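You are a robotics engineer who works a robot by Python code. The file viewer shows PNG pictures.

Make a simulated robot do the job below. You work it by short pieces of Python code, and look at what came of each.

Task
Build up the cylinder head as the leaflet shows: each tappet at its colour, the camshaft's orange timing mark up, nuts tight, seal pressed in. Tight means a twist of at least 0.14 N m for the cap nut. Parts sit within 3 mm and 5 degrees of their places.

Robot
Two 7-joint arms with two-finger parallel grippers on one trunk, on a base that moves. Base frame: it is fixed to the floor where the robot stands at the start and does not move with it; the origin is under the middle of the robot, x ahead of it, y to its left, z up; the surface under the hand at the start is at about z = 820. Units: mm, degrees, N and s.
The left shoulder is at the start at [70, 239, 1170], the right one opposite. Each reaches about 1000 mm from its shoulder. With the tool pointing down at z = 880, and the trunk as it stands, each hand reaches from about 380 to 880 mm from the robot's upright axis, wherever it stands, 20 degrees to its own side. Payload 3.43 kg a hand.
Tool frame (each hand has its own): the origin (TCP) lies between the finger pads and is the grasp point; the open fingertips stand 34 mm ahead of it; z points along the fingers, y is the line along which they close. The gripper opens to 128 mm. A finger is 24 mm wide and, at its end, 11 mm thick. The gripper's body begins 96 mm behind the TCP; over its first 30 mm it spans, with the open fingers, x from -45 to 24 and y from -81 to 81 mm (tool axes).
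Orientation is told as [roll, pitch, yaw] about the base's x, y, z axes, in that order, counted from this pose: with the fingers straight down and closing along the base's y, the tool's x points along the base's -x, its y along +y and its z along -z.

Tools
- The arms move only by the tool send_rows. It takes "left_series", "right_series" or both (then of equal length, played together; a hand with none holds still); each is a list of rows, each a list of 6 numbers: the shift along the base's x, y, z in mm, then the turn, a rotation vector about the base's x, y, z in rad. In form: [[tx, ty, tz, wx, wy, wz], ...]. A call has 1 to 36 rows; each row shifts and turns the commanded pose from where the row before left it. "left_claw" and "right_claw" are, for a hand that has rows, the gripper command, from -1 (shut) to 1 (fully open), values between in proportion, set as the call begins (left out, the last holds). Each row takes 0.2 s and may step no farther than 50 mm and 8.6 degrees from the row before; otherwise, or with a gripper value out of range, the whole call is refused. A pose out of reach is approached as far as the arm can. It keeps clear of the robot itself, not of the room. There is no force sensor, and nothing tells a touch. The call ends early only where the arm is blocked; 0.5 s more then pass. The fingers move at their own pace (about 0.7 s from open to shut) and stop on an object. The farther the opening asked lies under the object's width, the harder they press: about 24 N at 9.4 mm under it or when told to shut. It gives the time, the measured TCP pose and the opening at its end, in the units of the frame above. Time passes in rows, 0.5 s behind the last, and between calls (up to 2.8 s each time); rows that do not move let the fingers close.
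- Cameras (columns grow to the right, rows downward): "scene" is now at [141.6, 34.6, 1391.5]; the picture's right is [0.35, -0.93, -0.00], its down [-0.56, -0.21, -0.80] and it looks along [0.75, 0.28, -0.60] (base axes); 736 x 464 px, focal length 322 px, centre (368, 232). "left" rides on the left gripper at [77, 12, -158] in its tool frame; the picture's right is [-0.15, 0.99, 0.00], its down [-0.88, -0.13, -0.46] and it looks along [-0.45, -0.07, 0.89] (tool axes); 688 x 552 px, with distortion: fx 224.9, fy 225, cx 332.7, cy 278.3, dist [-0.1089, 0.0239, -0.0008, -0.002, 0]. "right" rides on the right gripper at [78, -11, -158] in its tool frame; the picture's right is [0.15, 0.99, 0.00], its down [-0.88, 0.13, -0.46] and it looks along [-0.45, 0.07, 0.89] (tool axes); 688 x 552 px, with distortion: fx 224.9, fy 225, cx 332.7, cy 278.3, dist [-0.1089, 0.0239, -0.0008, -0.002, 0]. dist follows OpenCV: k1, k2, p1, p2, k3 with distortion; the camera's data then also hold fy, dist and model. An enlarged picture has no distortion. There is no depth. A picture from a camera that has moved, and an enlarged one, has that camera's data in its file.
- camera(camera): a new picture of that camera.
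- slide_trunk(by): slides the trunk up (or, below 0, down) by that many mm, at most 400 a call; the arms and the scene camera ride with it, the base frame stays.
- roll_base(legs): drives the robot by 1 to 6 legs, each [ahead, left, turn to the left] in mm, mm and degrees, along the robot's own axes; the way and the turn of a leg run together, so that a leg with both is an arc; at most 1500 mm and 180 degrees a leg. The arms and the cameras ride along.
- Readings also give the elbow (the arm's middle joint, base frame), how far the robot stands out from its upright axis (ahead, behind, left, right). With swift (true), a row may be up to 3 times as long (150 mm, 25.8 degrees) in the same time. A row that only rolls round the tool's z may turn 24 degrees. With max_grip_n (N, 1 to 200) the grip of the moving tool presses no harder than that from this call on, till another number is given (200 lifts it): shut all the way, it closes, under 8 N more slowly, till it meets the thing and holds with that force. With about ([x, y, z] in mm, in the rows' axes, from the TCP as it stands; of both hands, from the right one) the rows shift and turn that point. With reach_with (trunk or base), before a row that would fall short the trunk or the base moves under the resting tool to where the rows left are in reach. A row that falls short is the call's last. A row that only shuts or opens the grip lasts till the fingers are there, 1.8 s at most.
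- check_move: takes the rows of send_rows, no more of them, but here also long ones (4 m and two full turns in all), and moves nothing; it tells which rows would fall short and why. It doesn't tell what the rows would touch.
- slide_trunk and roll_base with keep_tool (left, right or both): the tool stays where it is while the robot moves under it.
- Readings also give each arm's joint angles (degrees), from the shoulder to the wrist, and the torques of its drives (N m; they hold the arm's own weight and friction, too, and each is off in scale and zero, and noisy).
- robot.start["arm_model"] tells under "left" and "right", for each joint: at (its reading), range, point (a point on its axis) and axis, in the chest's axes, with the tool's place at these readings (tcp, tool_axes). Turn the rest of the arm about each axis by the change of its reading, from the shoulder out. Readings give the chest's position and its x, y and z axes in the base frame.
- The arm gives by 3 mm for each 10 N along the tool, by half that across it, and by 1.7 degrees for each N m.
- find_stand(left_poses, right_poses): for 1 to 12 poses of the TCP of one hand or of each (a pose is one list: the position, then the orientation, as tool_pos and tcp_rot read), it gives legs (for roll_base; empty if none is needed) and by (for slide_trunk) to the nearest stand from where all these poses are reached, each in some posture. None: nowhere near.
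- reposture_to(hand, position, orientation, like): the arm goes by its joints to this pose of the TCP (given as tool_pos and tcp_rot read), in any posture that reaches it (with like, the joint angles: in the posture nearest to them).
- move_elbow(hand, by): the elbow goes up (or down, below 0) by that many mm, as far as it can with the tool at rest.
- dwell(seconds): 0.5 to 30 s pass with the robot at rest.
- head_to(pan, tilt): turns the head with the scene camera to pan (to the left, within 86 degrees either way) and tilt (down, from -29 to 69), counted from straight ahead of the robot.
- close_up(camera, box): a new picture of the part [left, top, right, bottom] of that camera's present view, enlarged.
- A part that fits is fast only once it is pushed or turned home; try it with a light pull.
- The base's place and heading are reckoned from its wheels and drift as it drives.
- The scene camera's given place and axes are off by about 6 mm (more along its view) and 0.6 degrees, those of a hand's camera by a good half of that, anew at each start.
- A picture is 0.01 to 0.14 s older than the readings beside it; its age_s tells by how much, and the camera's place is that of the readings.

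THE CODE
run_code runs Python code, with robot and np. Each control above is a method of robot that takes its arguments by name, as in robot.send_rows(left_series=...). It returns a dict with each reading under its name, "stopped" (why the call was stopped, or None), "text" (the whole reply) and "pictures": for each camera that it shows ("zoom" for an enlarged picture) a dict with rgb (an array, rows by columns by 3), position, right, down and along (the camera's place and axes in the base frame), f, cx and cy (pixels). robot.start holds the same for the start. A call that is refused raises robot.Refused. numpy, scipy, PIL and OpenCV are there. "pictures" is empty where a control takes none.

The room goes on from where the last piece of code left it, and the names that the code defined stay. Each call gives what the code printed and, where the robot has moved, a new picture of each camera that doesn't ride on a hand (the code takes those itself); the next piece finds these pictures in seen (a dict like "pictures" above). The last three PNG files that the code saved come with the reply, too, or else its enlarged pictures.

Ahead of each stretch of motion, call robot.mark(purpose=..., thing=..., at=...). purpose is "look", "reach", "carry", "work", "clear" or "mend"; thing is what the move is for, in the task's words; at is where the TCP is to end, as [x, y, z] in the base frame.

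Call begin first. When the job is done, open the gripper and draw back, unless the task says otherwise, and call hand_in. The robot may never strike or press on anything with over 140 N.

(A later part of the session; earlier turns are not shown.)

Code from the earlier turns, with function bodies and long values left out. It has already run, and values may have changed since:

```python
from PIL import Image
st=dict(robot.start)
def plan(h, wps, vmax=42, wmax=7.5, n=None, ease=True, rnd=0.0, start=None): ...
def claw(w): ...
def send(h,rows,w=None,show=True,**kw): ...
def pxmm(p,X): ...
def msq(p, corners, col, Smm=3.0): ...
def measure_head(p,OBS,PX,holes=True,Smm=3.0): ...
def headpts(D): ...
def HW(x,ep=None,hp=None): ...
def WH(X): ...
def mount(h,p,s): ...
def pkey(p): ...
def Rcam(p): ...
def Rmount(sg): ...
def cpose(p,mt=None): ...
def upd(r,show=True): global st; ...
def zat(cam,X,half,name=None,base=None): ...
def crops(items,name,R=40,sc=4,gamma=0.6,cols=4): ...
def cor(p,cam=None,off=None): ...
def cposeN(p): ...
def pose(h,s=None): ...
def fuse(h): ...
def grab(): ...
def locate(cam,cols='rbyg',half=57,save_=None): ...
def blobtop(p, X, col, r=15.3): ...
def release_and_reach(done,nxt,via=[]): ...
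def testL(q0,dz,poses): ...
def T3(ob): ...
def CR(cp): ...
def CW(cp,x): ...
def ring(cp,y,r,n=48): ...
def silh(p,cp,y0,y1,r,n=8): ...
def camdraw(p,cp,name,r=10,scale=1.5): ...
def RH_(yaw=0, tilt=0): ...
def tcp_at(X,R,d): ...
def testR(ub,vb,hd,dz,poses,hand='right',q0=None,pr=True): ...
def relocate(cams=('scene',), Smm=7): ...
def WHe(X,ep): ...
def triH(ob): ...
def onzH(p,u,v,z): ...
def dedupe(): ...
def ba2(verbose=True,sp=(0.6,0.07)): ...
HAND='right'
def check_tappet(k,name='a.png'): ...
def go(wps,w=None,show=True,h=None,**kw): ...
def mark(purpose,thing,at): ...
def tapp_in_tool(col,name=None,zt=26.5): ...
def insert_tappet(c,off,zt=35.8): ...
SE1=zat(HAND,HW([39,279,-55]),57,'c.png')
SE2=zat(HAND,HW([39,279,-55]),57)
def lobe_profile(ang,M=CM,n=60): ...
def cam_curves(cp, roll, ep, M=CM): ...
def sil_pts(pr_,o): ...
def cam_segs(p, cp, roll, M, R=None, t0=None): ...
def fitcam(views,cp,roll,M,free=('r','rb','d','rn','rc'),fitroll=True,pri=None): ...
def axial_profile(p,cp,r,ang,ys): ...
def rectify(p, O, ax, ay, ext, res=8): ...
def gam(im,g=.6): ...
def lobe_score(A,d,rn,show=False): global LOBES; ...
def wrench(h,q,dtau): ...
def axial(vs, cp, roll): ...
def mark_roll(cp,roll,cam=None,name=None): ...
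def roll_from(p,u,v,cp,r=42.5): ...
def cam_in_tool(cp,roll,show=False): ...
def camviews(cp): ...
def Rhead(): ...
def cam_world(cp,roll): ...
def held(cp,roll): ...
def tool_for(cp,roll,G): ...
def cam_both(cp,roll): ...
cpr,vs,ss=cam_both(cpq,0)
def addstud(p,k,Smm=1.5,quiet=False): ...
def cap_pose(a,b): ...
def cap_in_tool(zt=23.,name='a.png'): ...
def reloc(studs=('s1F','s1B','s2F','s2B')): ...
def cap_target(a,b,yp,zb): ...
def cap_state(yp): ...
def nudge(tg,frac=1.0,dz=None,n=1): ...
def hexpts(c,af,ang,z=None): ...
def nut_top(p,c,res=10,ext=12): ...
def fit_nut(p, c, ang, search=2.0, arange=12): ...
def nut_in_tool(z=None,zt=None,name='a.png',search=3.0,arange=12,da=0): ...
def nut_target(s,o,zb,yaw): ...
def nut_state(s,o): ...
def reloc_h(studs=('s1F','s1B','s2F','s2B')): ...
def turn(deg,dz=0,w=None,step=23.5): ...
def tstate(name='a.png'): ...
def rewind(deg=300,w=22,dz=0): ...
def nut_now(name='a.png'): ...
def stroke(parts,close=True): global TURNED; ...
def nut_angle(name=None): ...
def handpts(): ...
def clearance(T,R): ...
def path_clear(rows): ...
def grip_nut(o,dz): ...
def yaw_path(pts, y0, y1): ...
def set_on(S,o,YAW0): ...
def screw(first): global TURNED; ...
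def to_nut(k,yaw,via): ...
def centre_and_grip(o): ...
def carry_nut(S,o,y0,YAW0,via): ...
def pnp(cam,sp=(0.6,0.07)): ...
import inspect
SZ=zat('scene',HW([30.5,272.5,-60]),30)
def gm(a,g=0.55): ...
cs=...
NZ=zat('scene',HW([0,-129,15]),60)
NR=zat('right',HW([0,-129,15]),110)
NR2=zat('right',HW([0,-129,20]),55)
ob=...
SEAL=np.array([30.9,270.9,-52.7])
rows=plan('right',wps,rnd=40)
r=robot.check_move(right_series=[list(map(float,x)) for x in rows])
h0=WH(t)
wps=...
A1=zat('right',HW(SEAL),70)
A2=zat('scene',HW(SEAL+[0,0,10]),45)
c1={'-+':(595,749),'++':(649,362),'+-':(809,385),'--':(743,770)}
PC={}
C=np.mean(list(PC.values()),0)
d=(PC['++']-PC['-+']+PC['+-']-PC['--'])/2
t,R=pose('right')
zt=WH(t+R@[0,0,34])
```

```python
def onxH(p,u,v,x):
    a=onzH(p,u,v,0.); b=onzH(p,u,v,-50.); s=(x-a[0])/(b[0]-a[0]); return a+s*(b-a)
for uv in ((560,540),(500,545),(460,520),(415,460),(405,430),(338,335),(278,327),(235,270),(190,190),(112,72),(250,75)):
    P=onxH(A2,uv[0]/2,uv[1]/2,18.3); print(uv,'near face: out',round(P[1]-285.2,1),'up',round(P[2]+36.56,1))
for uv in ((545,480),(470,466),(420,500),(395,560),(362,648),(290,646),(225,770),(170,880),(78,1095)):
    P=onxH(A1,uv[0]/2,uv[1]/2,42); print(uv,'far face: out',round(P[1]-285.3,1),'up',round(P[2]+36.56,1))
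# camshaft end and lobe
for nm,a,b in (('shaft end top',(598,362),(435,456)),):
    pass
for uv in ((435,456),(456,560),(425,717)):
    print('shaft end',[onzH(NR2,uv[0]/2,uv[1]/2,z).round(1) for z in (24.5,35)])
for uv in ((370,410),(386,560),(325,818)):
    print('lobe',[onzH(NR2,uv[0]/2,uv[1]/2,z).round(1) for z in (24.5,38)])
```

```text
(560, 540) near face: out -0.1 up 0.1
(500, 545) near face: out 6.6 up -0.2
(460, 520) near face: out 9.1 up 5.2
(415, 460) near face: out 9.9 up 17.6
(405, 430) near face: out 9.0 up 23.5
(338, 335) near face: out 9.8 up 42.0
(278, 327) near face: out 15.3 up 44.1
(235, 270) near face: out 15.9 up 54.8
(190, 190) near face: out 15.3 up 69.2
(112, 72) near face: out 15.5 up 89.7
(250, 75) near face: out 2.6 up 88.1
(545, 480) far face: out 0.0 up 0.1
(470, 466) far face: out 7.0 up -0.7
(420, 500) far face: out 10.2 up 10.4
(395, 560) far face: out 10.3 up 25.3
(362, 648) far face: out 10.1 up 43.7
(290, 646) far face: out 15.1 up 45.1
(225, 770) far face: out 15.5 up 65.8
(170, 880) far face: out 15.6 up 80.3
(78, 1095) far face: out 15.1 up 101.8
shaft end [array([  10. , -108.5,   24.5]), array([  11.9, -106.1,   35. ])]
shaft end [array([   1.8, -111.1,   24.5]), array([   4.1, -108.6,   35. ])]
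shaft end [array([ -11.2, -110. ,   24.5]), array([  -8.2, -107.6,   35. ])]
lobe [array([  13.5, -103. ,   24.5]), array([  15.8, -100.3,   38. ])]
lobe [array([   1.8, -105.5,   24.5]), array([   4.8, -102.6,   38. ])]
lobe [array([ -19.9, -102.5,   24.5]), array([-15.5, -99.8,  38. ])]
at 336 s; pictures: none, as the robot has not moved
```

```python
t,R=pose('right'); h0=WH(t)
tg=h0+np.array([-0.5,-0.1,-25.2])
mark('reach','seal',HW(tg))
dv=HW(tg)-HW(h0)
send(HAND,[list(dv*0.6)+[0,0,0],list(dv*0.4)+[0,0,0]])
t,R=pose('right'); print(WH(t), st['right_tcp_rot'], st['right_width'], 'tip',WH(t+R@[0,0,34]))
B1=zat('right',HW(SEAL),70); B2=zat('scene',HW(SEAL+[0,0,0]),40)
Image.fromarray(gm(B1['rgb'])).resize((1376,1096),Image.LANCZOS).save('b1.png')
Image.fromarray(gm(B2['rgb'])).resize((1472,928),Image.LANCZOS).save('b2.png')
```

```text
right [473.89 649.39 876.11] [  -0.21    0.31 -144.16] read [473.5 649.5 876.3] w 29.6 q [ 102.  -15. -117.   82.  -73.   63.   95.]
t 336.7 stopped None
[ 29.52 269.62 -28.4 ] [-0.2, 0.3, -144.2] 29.6 tip [ 29.71 269.74 -62.4 ]
at 337 s; pictures: scene, b1.png, b2.png
```

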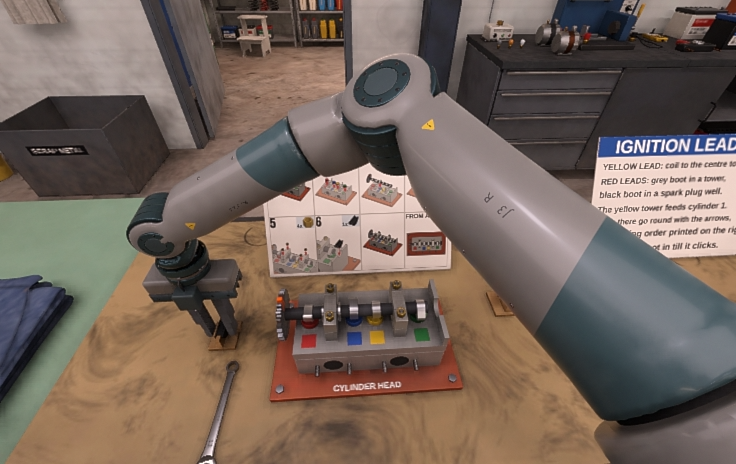

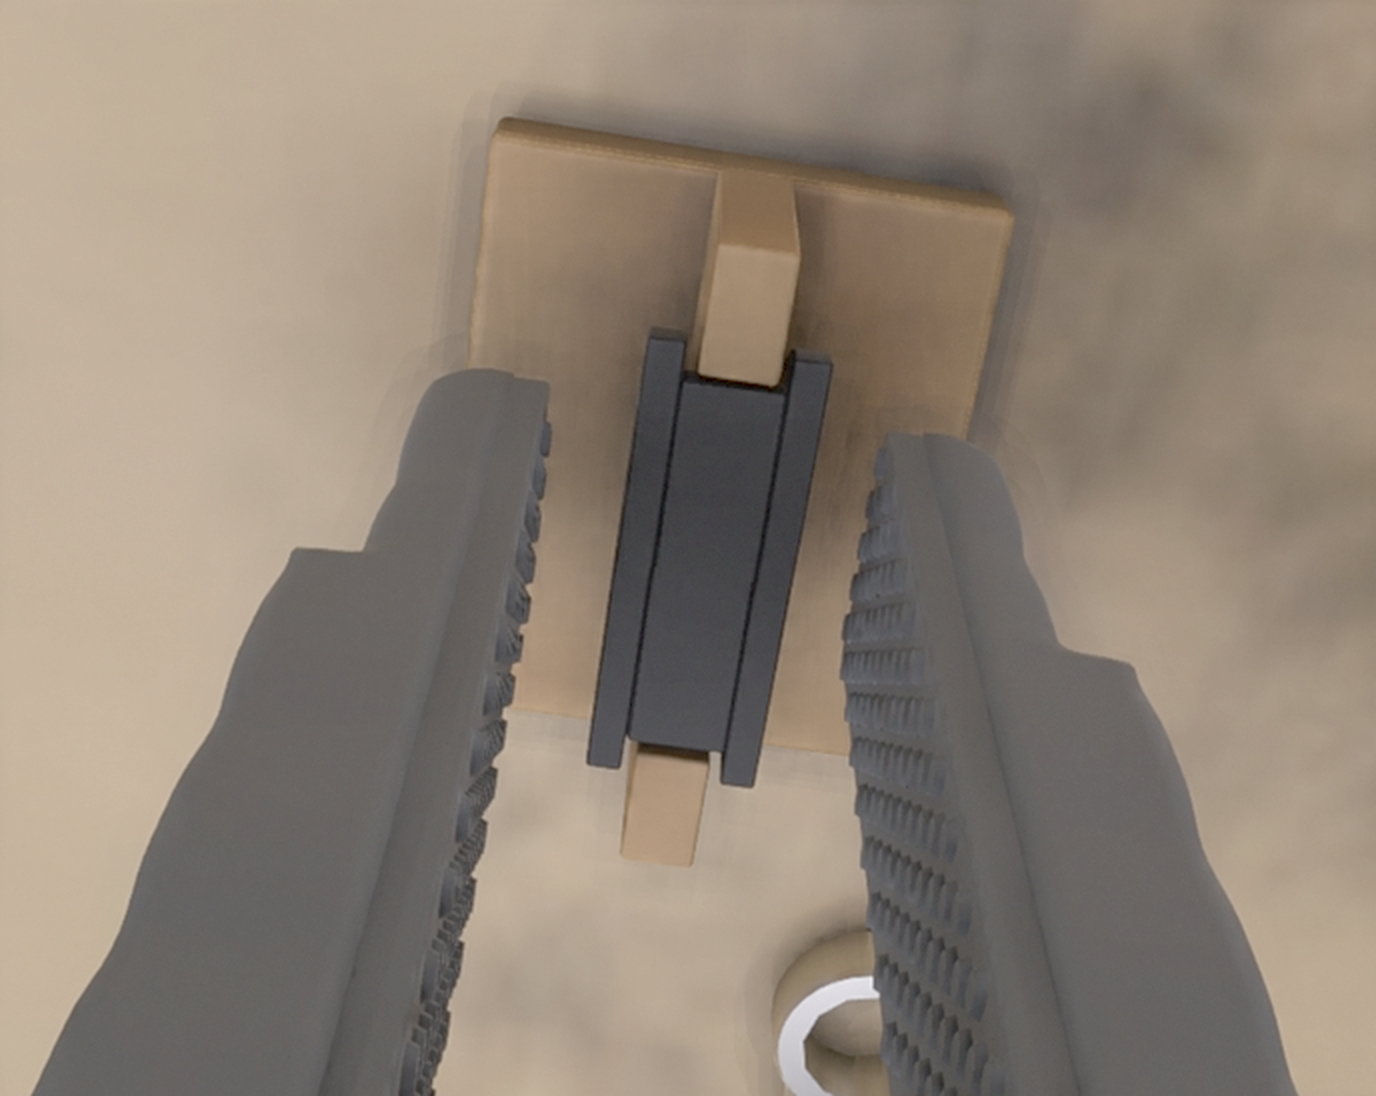

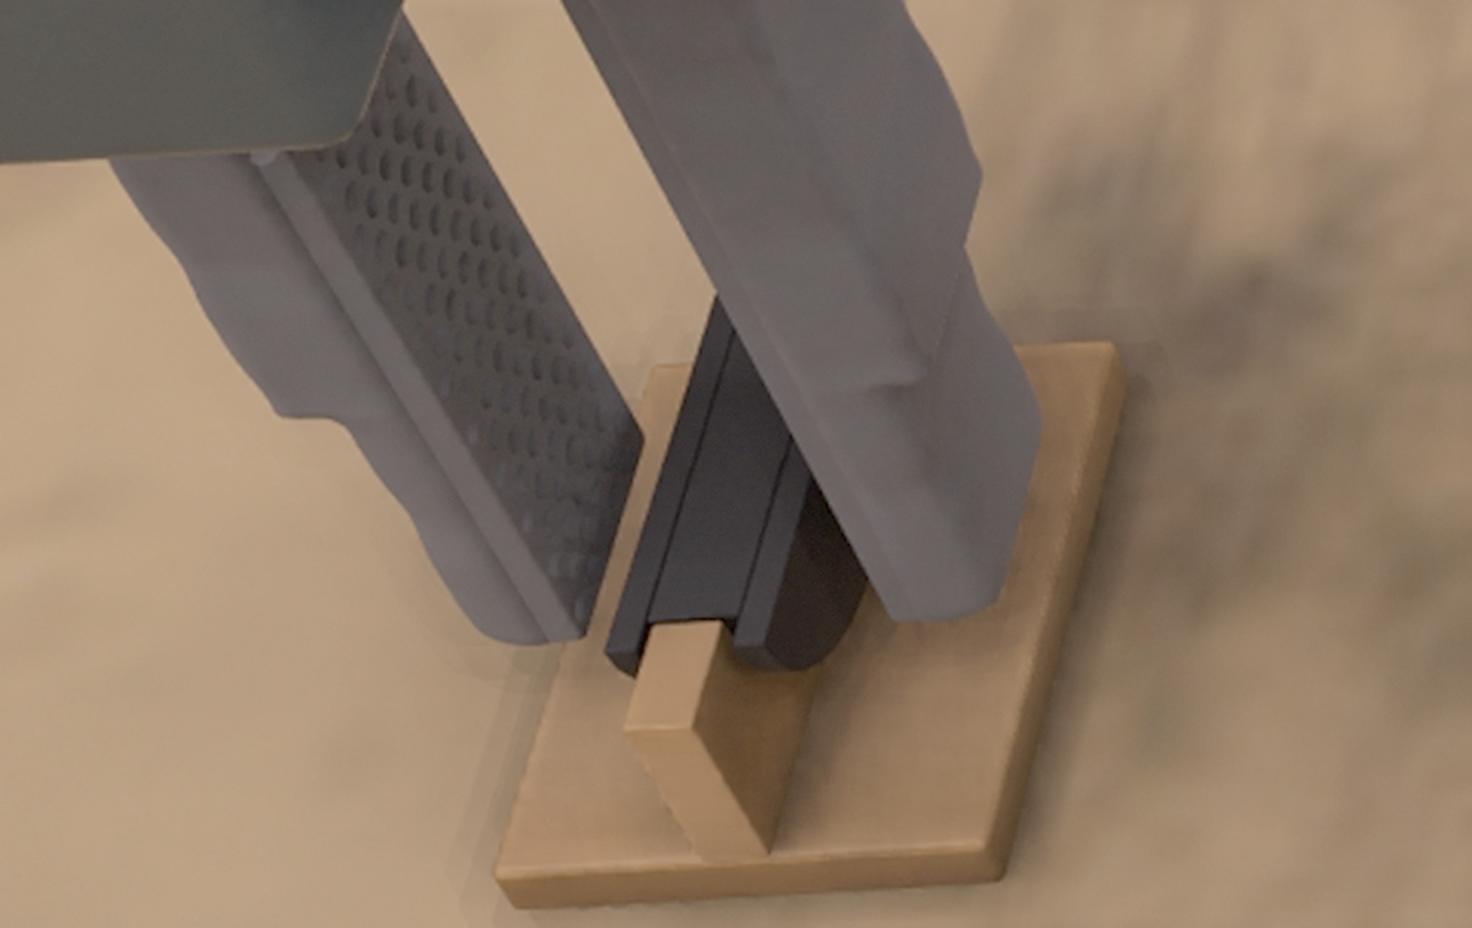

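```python
send(HAND,[[0]*6],w=0,max_grip_n=200)
t,R=pose('right'); print(WH(t), st['right_tcp_rot'], st['right_width'], 'tip',WH(t+R@[0,0,34]))
C1=zat('right',HW(SEAL),55); C2=zat('scene',HW(SEAL+[0,0,0]),40)
Image.fromarray(gm(C1['rgb'])).resize((1376,1096),Image.LANCZOS).save('c1.png')
Image.fromarray(gm(C2['rgb'])).resize((1472,928),Image.LANCZOS).save('c2.png')
TG=(t.copy(),R.copy())
```

```text
right [473.76 649.45 875.92] [  -0.18    0.22 -144.15] read [473.4 649.6 876.1] w 15.1 q [ 102.  -15. -117.   81.  -73.   63.   95.]
t 337.2 stopped None
[ 29.45 269.74 -28.6 ] [-0.2, 0.2, -144.2] 15.1 tip [ 29.59 269.85 -62.6 ]
at 337 s; pictures: scene, c1.png, c2.png
```

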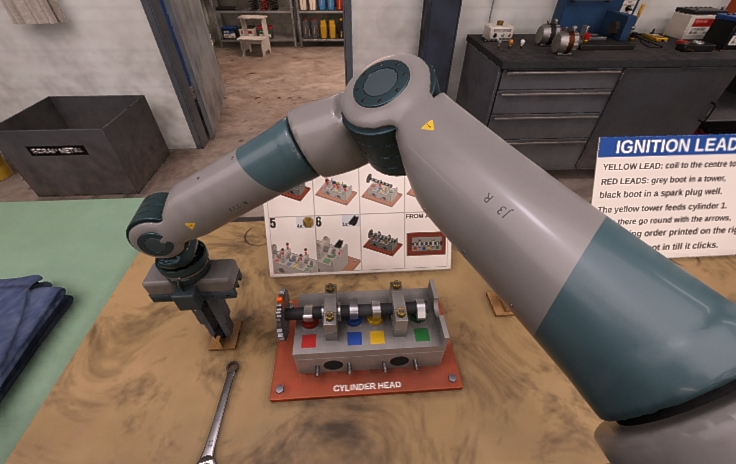

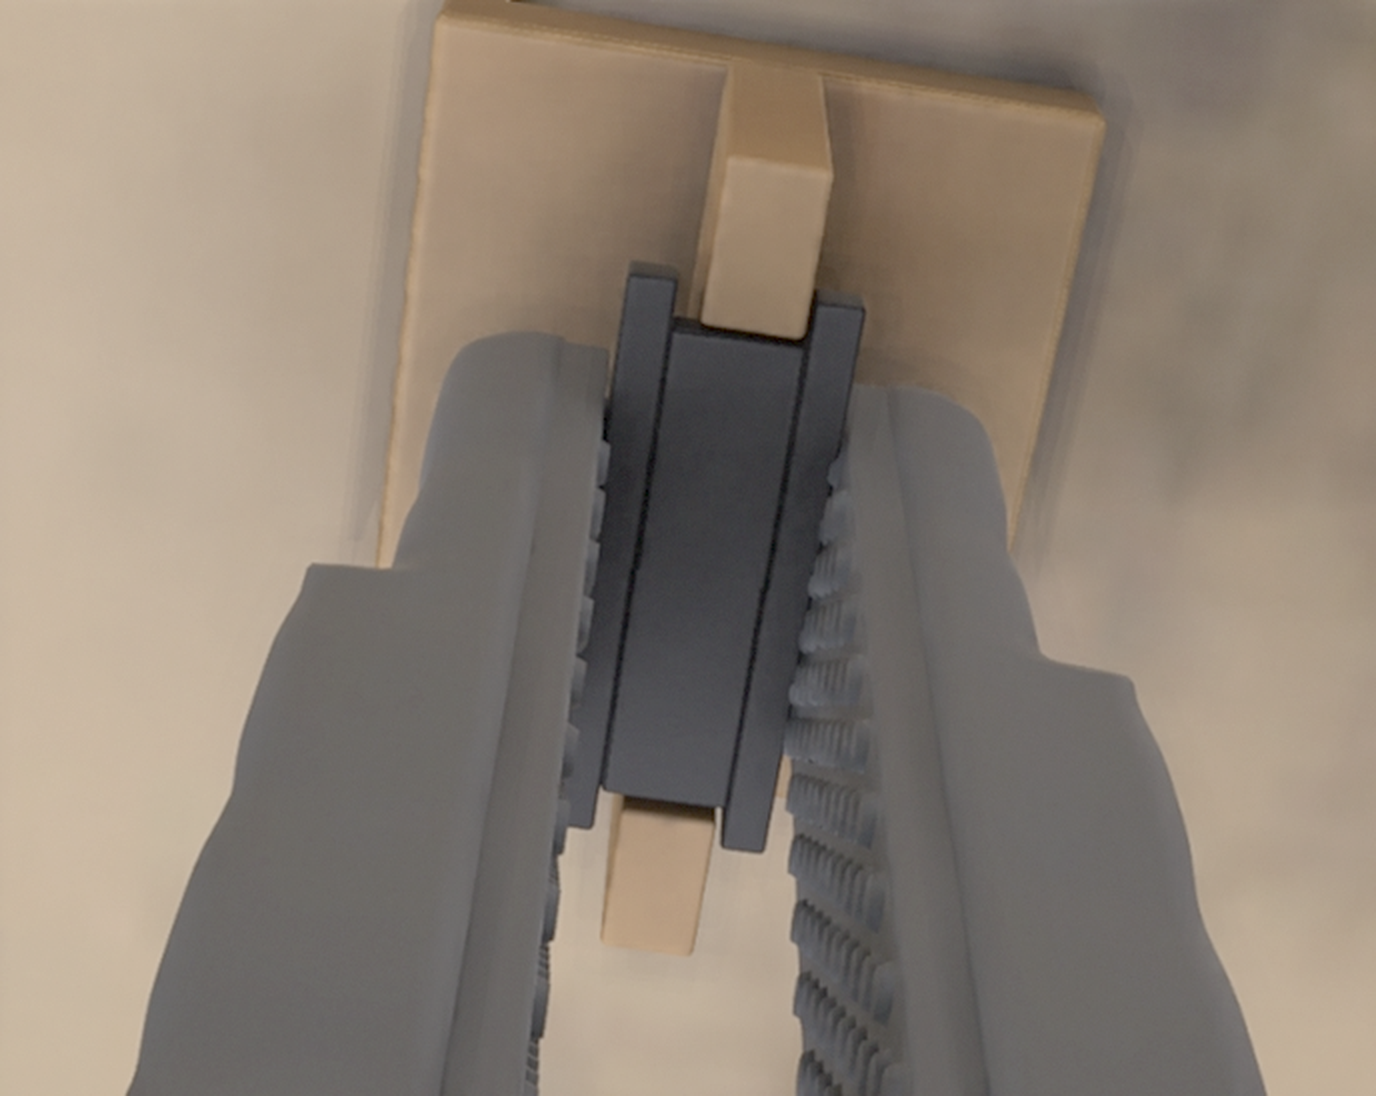

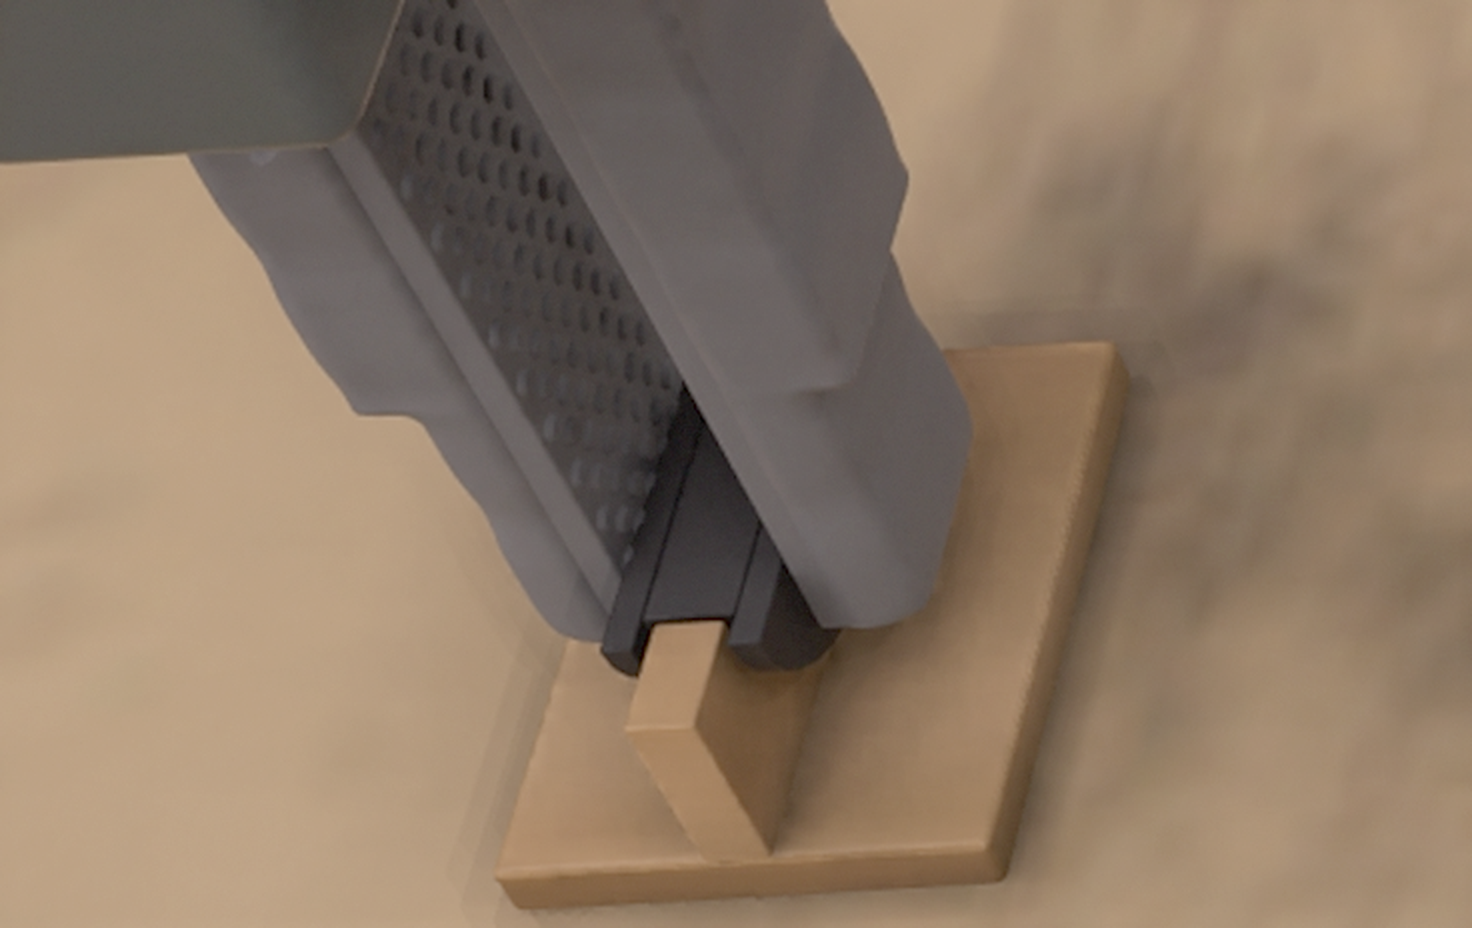

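```python
t,R=pose('right'); h0=WH(t)
tg=np.array([0,-129.3,73.])
mark('carry','seal',HW(tg))
up=HW(h0+[0,0,1])-HW(h0)
r0=[list(up*6)+[0,0,0],list(up*14)+[0,0,0]]
wps=[(HW([h0[0],h0[1],136]),None),(HW([0,-129.3,136]),RH_(-180)),(HW(tg),RH_(-180))]
rows=r0+[list(x) for x in plan('right',wps,rnd=35,start=(t+up*20,R))]
P=t.copy(); 
for r in rows: P=P+np.array(r[:3]); print(WH(P).round(0),end=' ')
print(); r=robot.check_move(right_series=[list(map(float,x)) for x in rows]); print(r['text'][:300])
```

```text
[ 29. 270. -23.] [ 29. 270.  -9.] [ 29. 270.  11.] [ 29. 270.  50.] [ 29. 261.  81.] [ 27. 236.  94.] [ 25. 205. 102.] [ 22. 171. 107.] [ 20. 135. 110.] [ 17. 102. 109.] [ 15.  78. 119.] [ 13.  50. 128.] [ 10.  13. 128.] [  8. -26. 127.] [  5. -63. 125.] [  2. -98. 122.] [   0. -126.  111.] [  -0. -129.   87.] [  -0. -129.   73.] 
every row is in reach
at 337 s; pictures: scene
```

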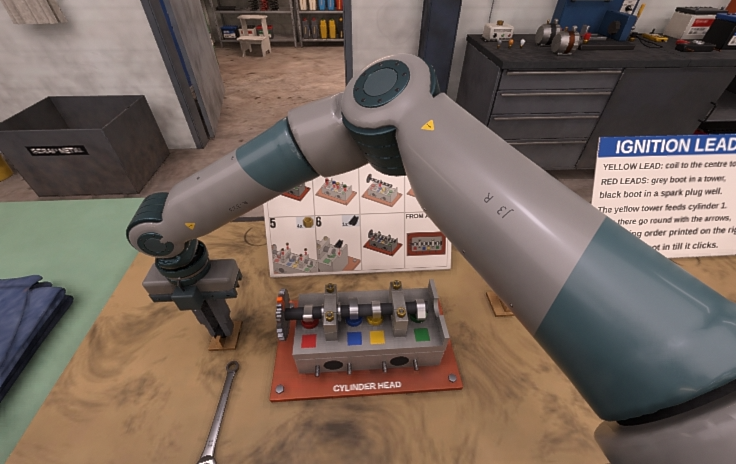

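```python
def showp(rows,t):
    P=t.copy(); out=[]
    for r in rows: P=P+np.array(r[:3]); out.append(WH(P).round(0).astype(int).tolist())
    print(out)
for rn in (0,0.3,1,2):
    rows=r0+[list(x) for x in plan('right',wps,rnd=rn,start=(t+up*20,R))]
    print(rn); showp(rows,t)
```

```text
0
[[29, 270, -23], [29, 270, -9], [29, 270, 11], [29, 270, 50], [29, 270, 89], [29, 270, 128], [27, 239, 136], [24, 200, 136], [21, 161, 136], [19, 122, 136], [16, 83, 136], [13, 44, 136], [10, 5, 136], [7, -34, 136], [4, -73, 136], [1, -112, 136], [0, -129, 114], [0, -129, 87], [0, -129, 73]]
0.3
[[29, 270, -23], [29, 270, -9], [29, 270, 11], [29, 270, 50], [29, 270, 89], [29, 269, 128], [27, 239, 136], [24, 200, 136], [21, 161, 136], [19, 122, 136], [16, 83, 136], [13, 44, 136], [10, 5, 136], [7, -34, 136], [4, -73, 136], [1, -112, 136], [0, -129, 114], [0, -129, 87], [0, -129, 73]]
1
[[29, 270, -23], [29, 270, -9], [29, 270, 11], [29, 270, 50], [29, 270, 89], [29, 262, 120], [27, 237, 135], [24, 200, 136], [21, 161, 136], [19, 122, 136], [16, 83, 136], [13, 44, 136], [10, 5, 136], [7, -34, 136], [4, -73, 136], [2, -108, 132], [0, -126, 111], [0, -129, 87], [0, -129, 73]]
2
[[29, 270, -23], [29, 270, -9], [29, 270, 11], [29, 270, 50], [29, 264, 84], [28, 250, 109], [26, 229, 126], [24, 198, 135], [21, 161, 136], [19, 122, 136], [16, 83, 136], [13, 44, 136], [10, 5, 136], [7, -34, 136], [4, -70, 132], [2, -98, 122], [0, -126, 111], [0, -129, 87], [0, -129, 73]]
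at 337 s; pictures: none, as the robot has not moved
```

```python
s0=HW([-28.3,-57.3,84.6])
w_=[(HW([-28.3,-57.3,132]),None),(HW([SEAL[0],SEAL[1]-35,128]),RH_(-180)),(HW([SEAL[0],SEAL[1],40]),RH_(-180)),(HW([SEAL[0],SEAL[1],-4]),RH_(-180))]
showp(plan('right',w_,rnd=30,start=(s0,RH_(-188.5))),s0)
print(mark_roll(cpr,0,'scene')[3])
Q=zat('scene',HW([0,100,40]),75); Image.fromarray(gm(Q['rgb'],0.8)).resize((1472,928),Image.LANCZOS).save('q.png')
```

```text
[[-28, -57, 104], [-24, -36, 121], [-17, -2, 124], [-10, 35, 125], [-2, 72, 125], [3, 103, 115], [8, 128, 103], [14, 161, 102], [21, 195, 96], [26, 228, 87], [30, 254, 70], [31, 267, 36], [31, 271, 10], [31, 271, -4]]
(-0.7, 137.8)
at 337 s; pictures: q.png
```

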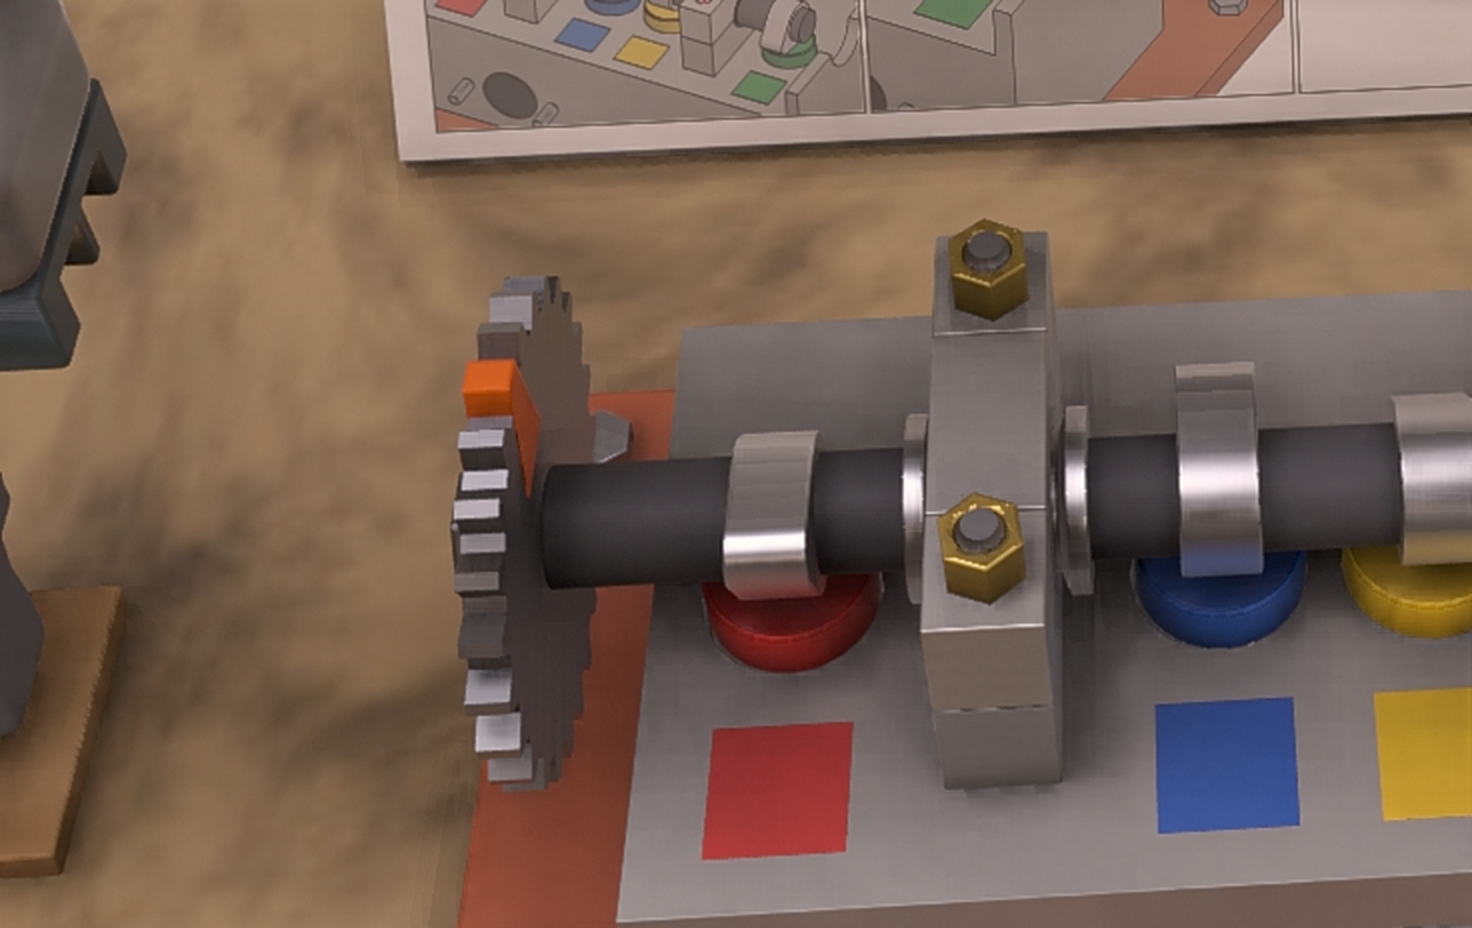

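```python
t,R=pose('right')
mark('carry','seal',HW(tg))
rows=r0+[list(x) for x in plan('right',wps,rnd=1.0,start=(t+up*20,R))]
showp(rows,t)
send(HAND,rows)
t,R=pose('right'); print(WH(t), st['right_tcp_rot'], st['right_joint angles'], st['right_width'], 'tip',WH(t+R@[0,0,34]))
D1=zat('right',HW([0,-129,35]),65); D2=zat('scene',HW([0,-129,35]),45)
Image.fromarray(gm(D1['rgb'],0.65)).resize((1376,1096),Image.LANCZOS).save('d1.png')
Image.fromarray(gm(D2['rgb'],0.65)).resize((1472,928),Image.LANCZOS).save('d2.png')
```

```text
[[29, 270, -23], [29, 270, -9], [29, 270, 11], [29, 270, 50], [29, 270, 89], [29, 262, 120], [27, 237, 135], [24, 200, 136], [21, 161, 136], [19, 122, 136], [16, 83, 136], [13, 44, 136], [10, 5, 136], [7, -34, 136], [4, -73, 136], [2, -108, 132], [0, -126, 111], [0, -129, 87], [0, -129, 73]]
right [681.51 307.16 978.42] [  -0.     -0.11 -144.58] read [680.9 308.  979. ] w 15.1 q [ 118.   41. -120.  133.  -82.   68.   90.]
t 341.6 stopped None
[   0.07 -129.58   73.91] [0.0, -0.1, -144.6] [118.2, 40.7, -120.3, 133.0, -81.5, 67.9, 90.2] 15.1 tip [   0.01 -129.58   39.91]
at 342 s; pictures: scene, d1.png, d2.png
```

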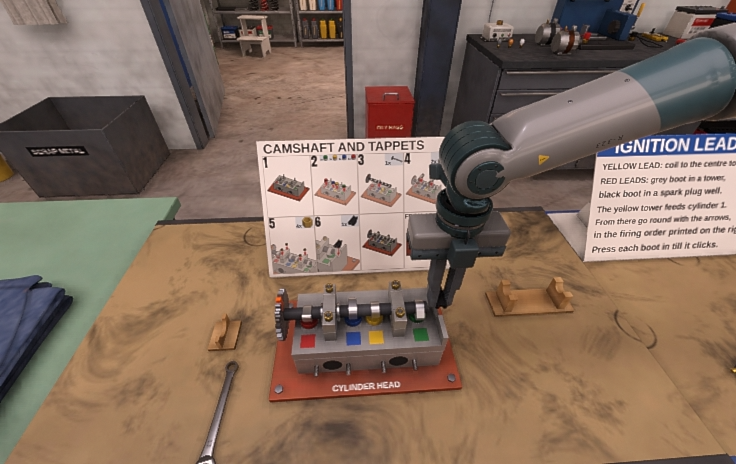

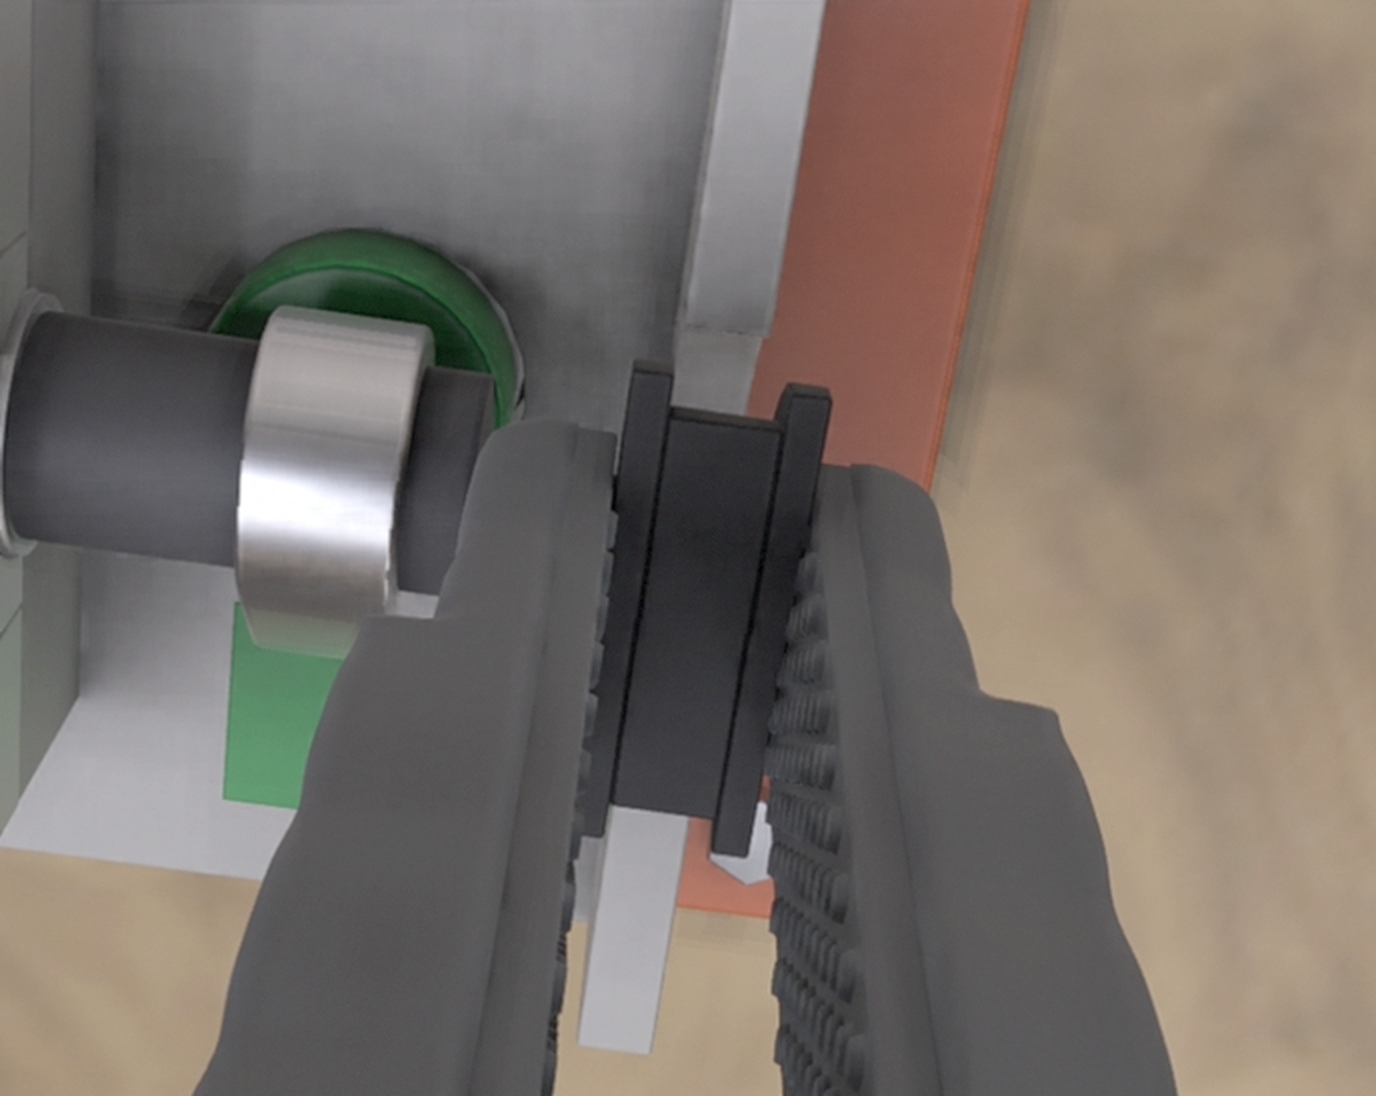

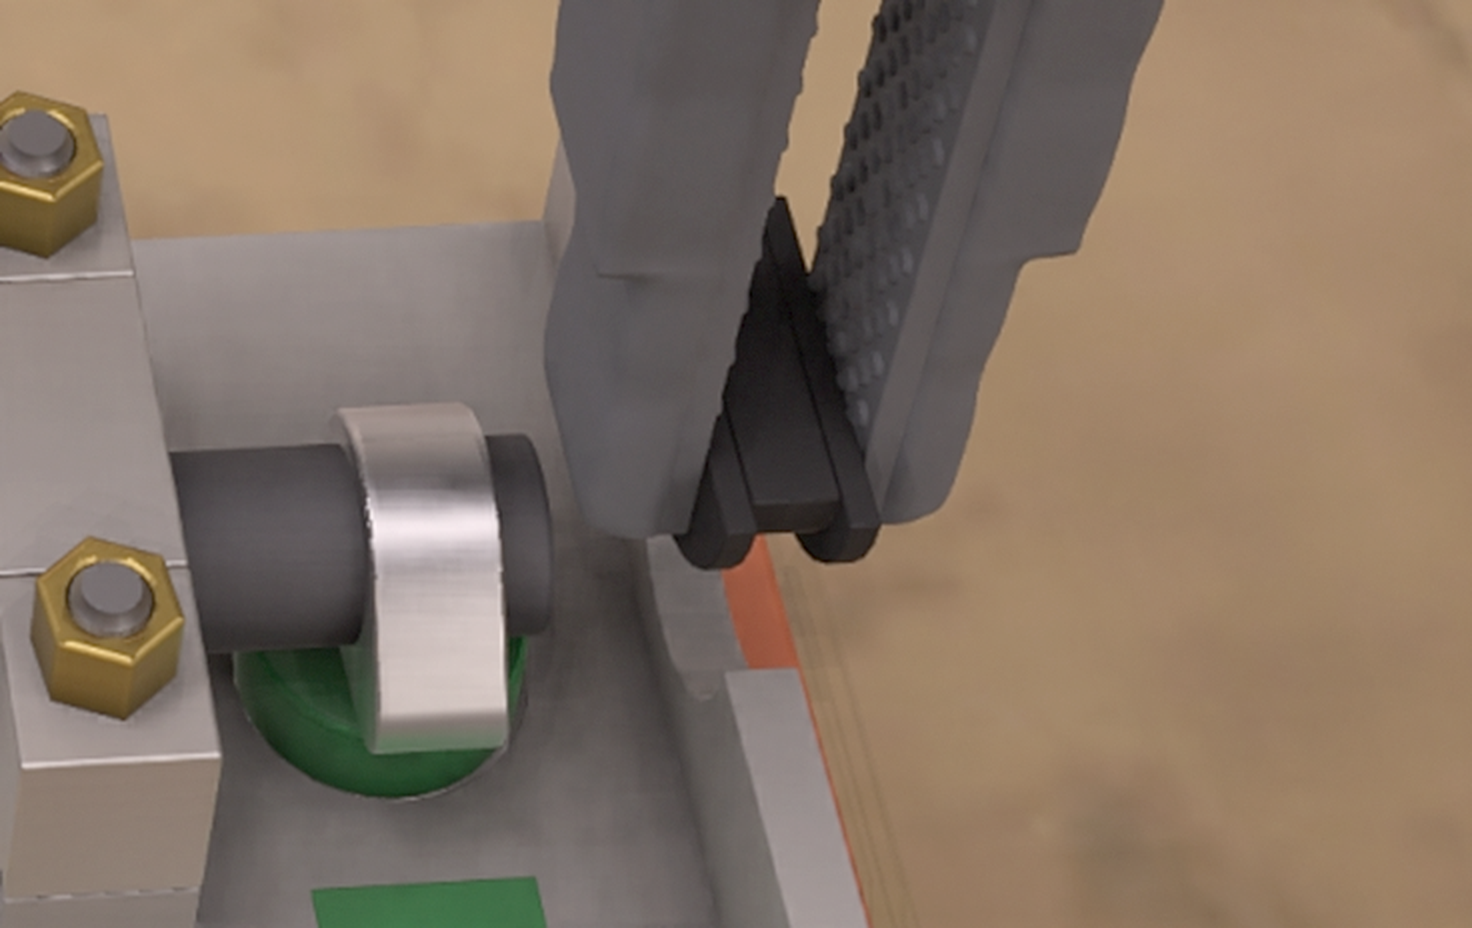

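```python
def T2(a,b,pa=None,pb=None): return triH([(pa or D1,a[0]/2,a[1]/2),(pb or D2,b[0]/2,b[1]/2)])
print('core near +y',T2((611,803),(749,505)));print('core near -y',T2((714,818),(838,501)))
print('fl near -y in',T2((711,852),(848,528)));print('fl near -y out',T2((748,856),(881,526)))
print('fl far -y out',T2((831,401),(782,198)))
t,R=pose('right'); zs=WH(t)[2]-22.2; print('zs',zs)
for nm,uv in (('fl far +y out',(633,373)),('fl far +y in',(671,377)),('fl far -y in',(792,396)),('fl far -y out',(831,401)),('core far +',(671,418)),('core far -',(781,432)),('core near +',(611,803)),('core near -',(714,818)),('fl near - in',(711,852)),('fl near - out',(748,856))):
    print(nm,onzH(D1,uv[0]/2,uv[1]/2,zs))
for nm,uv in (('notch far in',(683,326)),('notch far out',(771,335)),('top in',(730,0)),('top out',(825,0)),('near in',(609,808)),('near out',(688,818)),('end in',(578,1044)),('end out',(651,1053))):
    print(nm,onzH(D1,uv[0]/2,uv[1]/2,24.8))
for nm,uv in (('notch near in',(725,673)),('notch near out',(798,670))): print('scene',nm,onzH(D2,uv[0]/2,uv[1]/2,24.8))
for nm,uv in (('core near +',(749,505)),('core near -',(838,501))): print('scene',nm,onzH(D2,uv[0]/2,uv[1]/2,zs))
```

```text
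core near +y (array([ -16.74, -124.48,   51.99]), [0.63, 0.63])
core near -y (array([ -16.84, -133.46,   52.07]), [0.58, 0.58])
fl near -y in (array([ -20.13, -133.68,   52.16]), [0.6, 0.6])
fl near -y out (array([ -20.08, -136.97,   52.14]), [0.52, 0.52])
fl far -y out (array([  21.33, -136.96,   51.81]), [0.64, 0.64])
zs 51.70845464063261
fl far +y out [  21.05 -121.86   51.71]
fl far +y in [  21.17 -124.85   51.71]
fl far -y in [  21.06 -134.49   51.71]
fl far -y out [  21.12 -137.59   51.71]
core far + [  17.85 -125.33   51.71]
core far - [  18.01 -134.11   51.71]
core near + [ -17.09 -125.1    51.71]
core near - [ -17.21 -134.05   51.71]
fl near - in [ -20.56 -134.3    51.71]
fl near - out [ -20.48 -137.53   51.71]
notch far in [  17.45 -125.97   24.8 ]
notch far out [  17.81 -133.88   24.8 ]
top in [  45.83 -125.85   24.8 ]
top out [  47.02 -133.74   24.8 ]
near in [ -32.11 -125.73   24.8 ]
near out [ -32.04 -133.62   24.8 ]
end in [ -60.36 -126.13   24.8 ]
end out [ -60.33 -133.83   24.8 ]
scene notch near in [ -18.54 -125.19   24.8 ]
scene notch near out [ -18.66 -132.85   24.8 ]
scene core near + [ -16.47 -123.93   51.71]
scene core near - [ -16.55 -133.     51.71]
at 342 s; pictures: none, as the robot has not moved
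```

```python
t,R=pose('right'); h0=WH(t)
d=np.array([-0.8,-0.3,-14.0]); mark('carry','seal',HW(h0+d))
dv=HW(h0+d)-HW(h0)
send(HAND,[list(dv*0.6)+[0,0,0],list(dv*0.4)+[0,0,0]])
def look2(tag,z=28,hr=55,hs=38):
    t,R=pose('right'); print(WH(t), st['right_tcp_rot'], st['right_width'], 'tip',WH(t+R@[0,0,34]), st['right_joint torques'])
    a=zat('right',HW([0,-129,z]),hr); b=zat('scene',HW([0,-129,z]),hs)
    Image.fromarray(gm(a['rgb'],0.6)).resize((1376,1096),Image.LANCZOS).save(tag+'1.png')
    Image.fromarray(gm(b['rgb'],0.6)).resize((1472,928),Image.LANCZOS).save(tag+'2.png')
    return a,b
E1,E2=look2('e')
```

```text
right [681.36 307.08 964.  ] [  -0.01   -0.01 -144.58] read [681.3 307.7 964.8] w 15.1 q [ 117.   40. -121.  133.  -84.   67.   91.]
t 342.4 stopped None
[  -0.1  -129.56   59.48] [0.0, -0.1, -144.6] 15.1 tip [  -0.11 -129.55   25.48] [16.77, -4.76, 10.48, -2.98, -0.53, 0.2, 0.04]
at 342 s; pictures: scene, e1.png, e2.png
```

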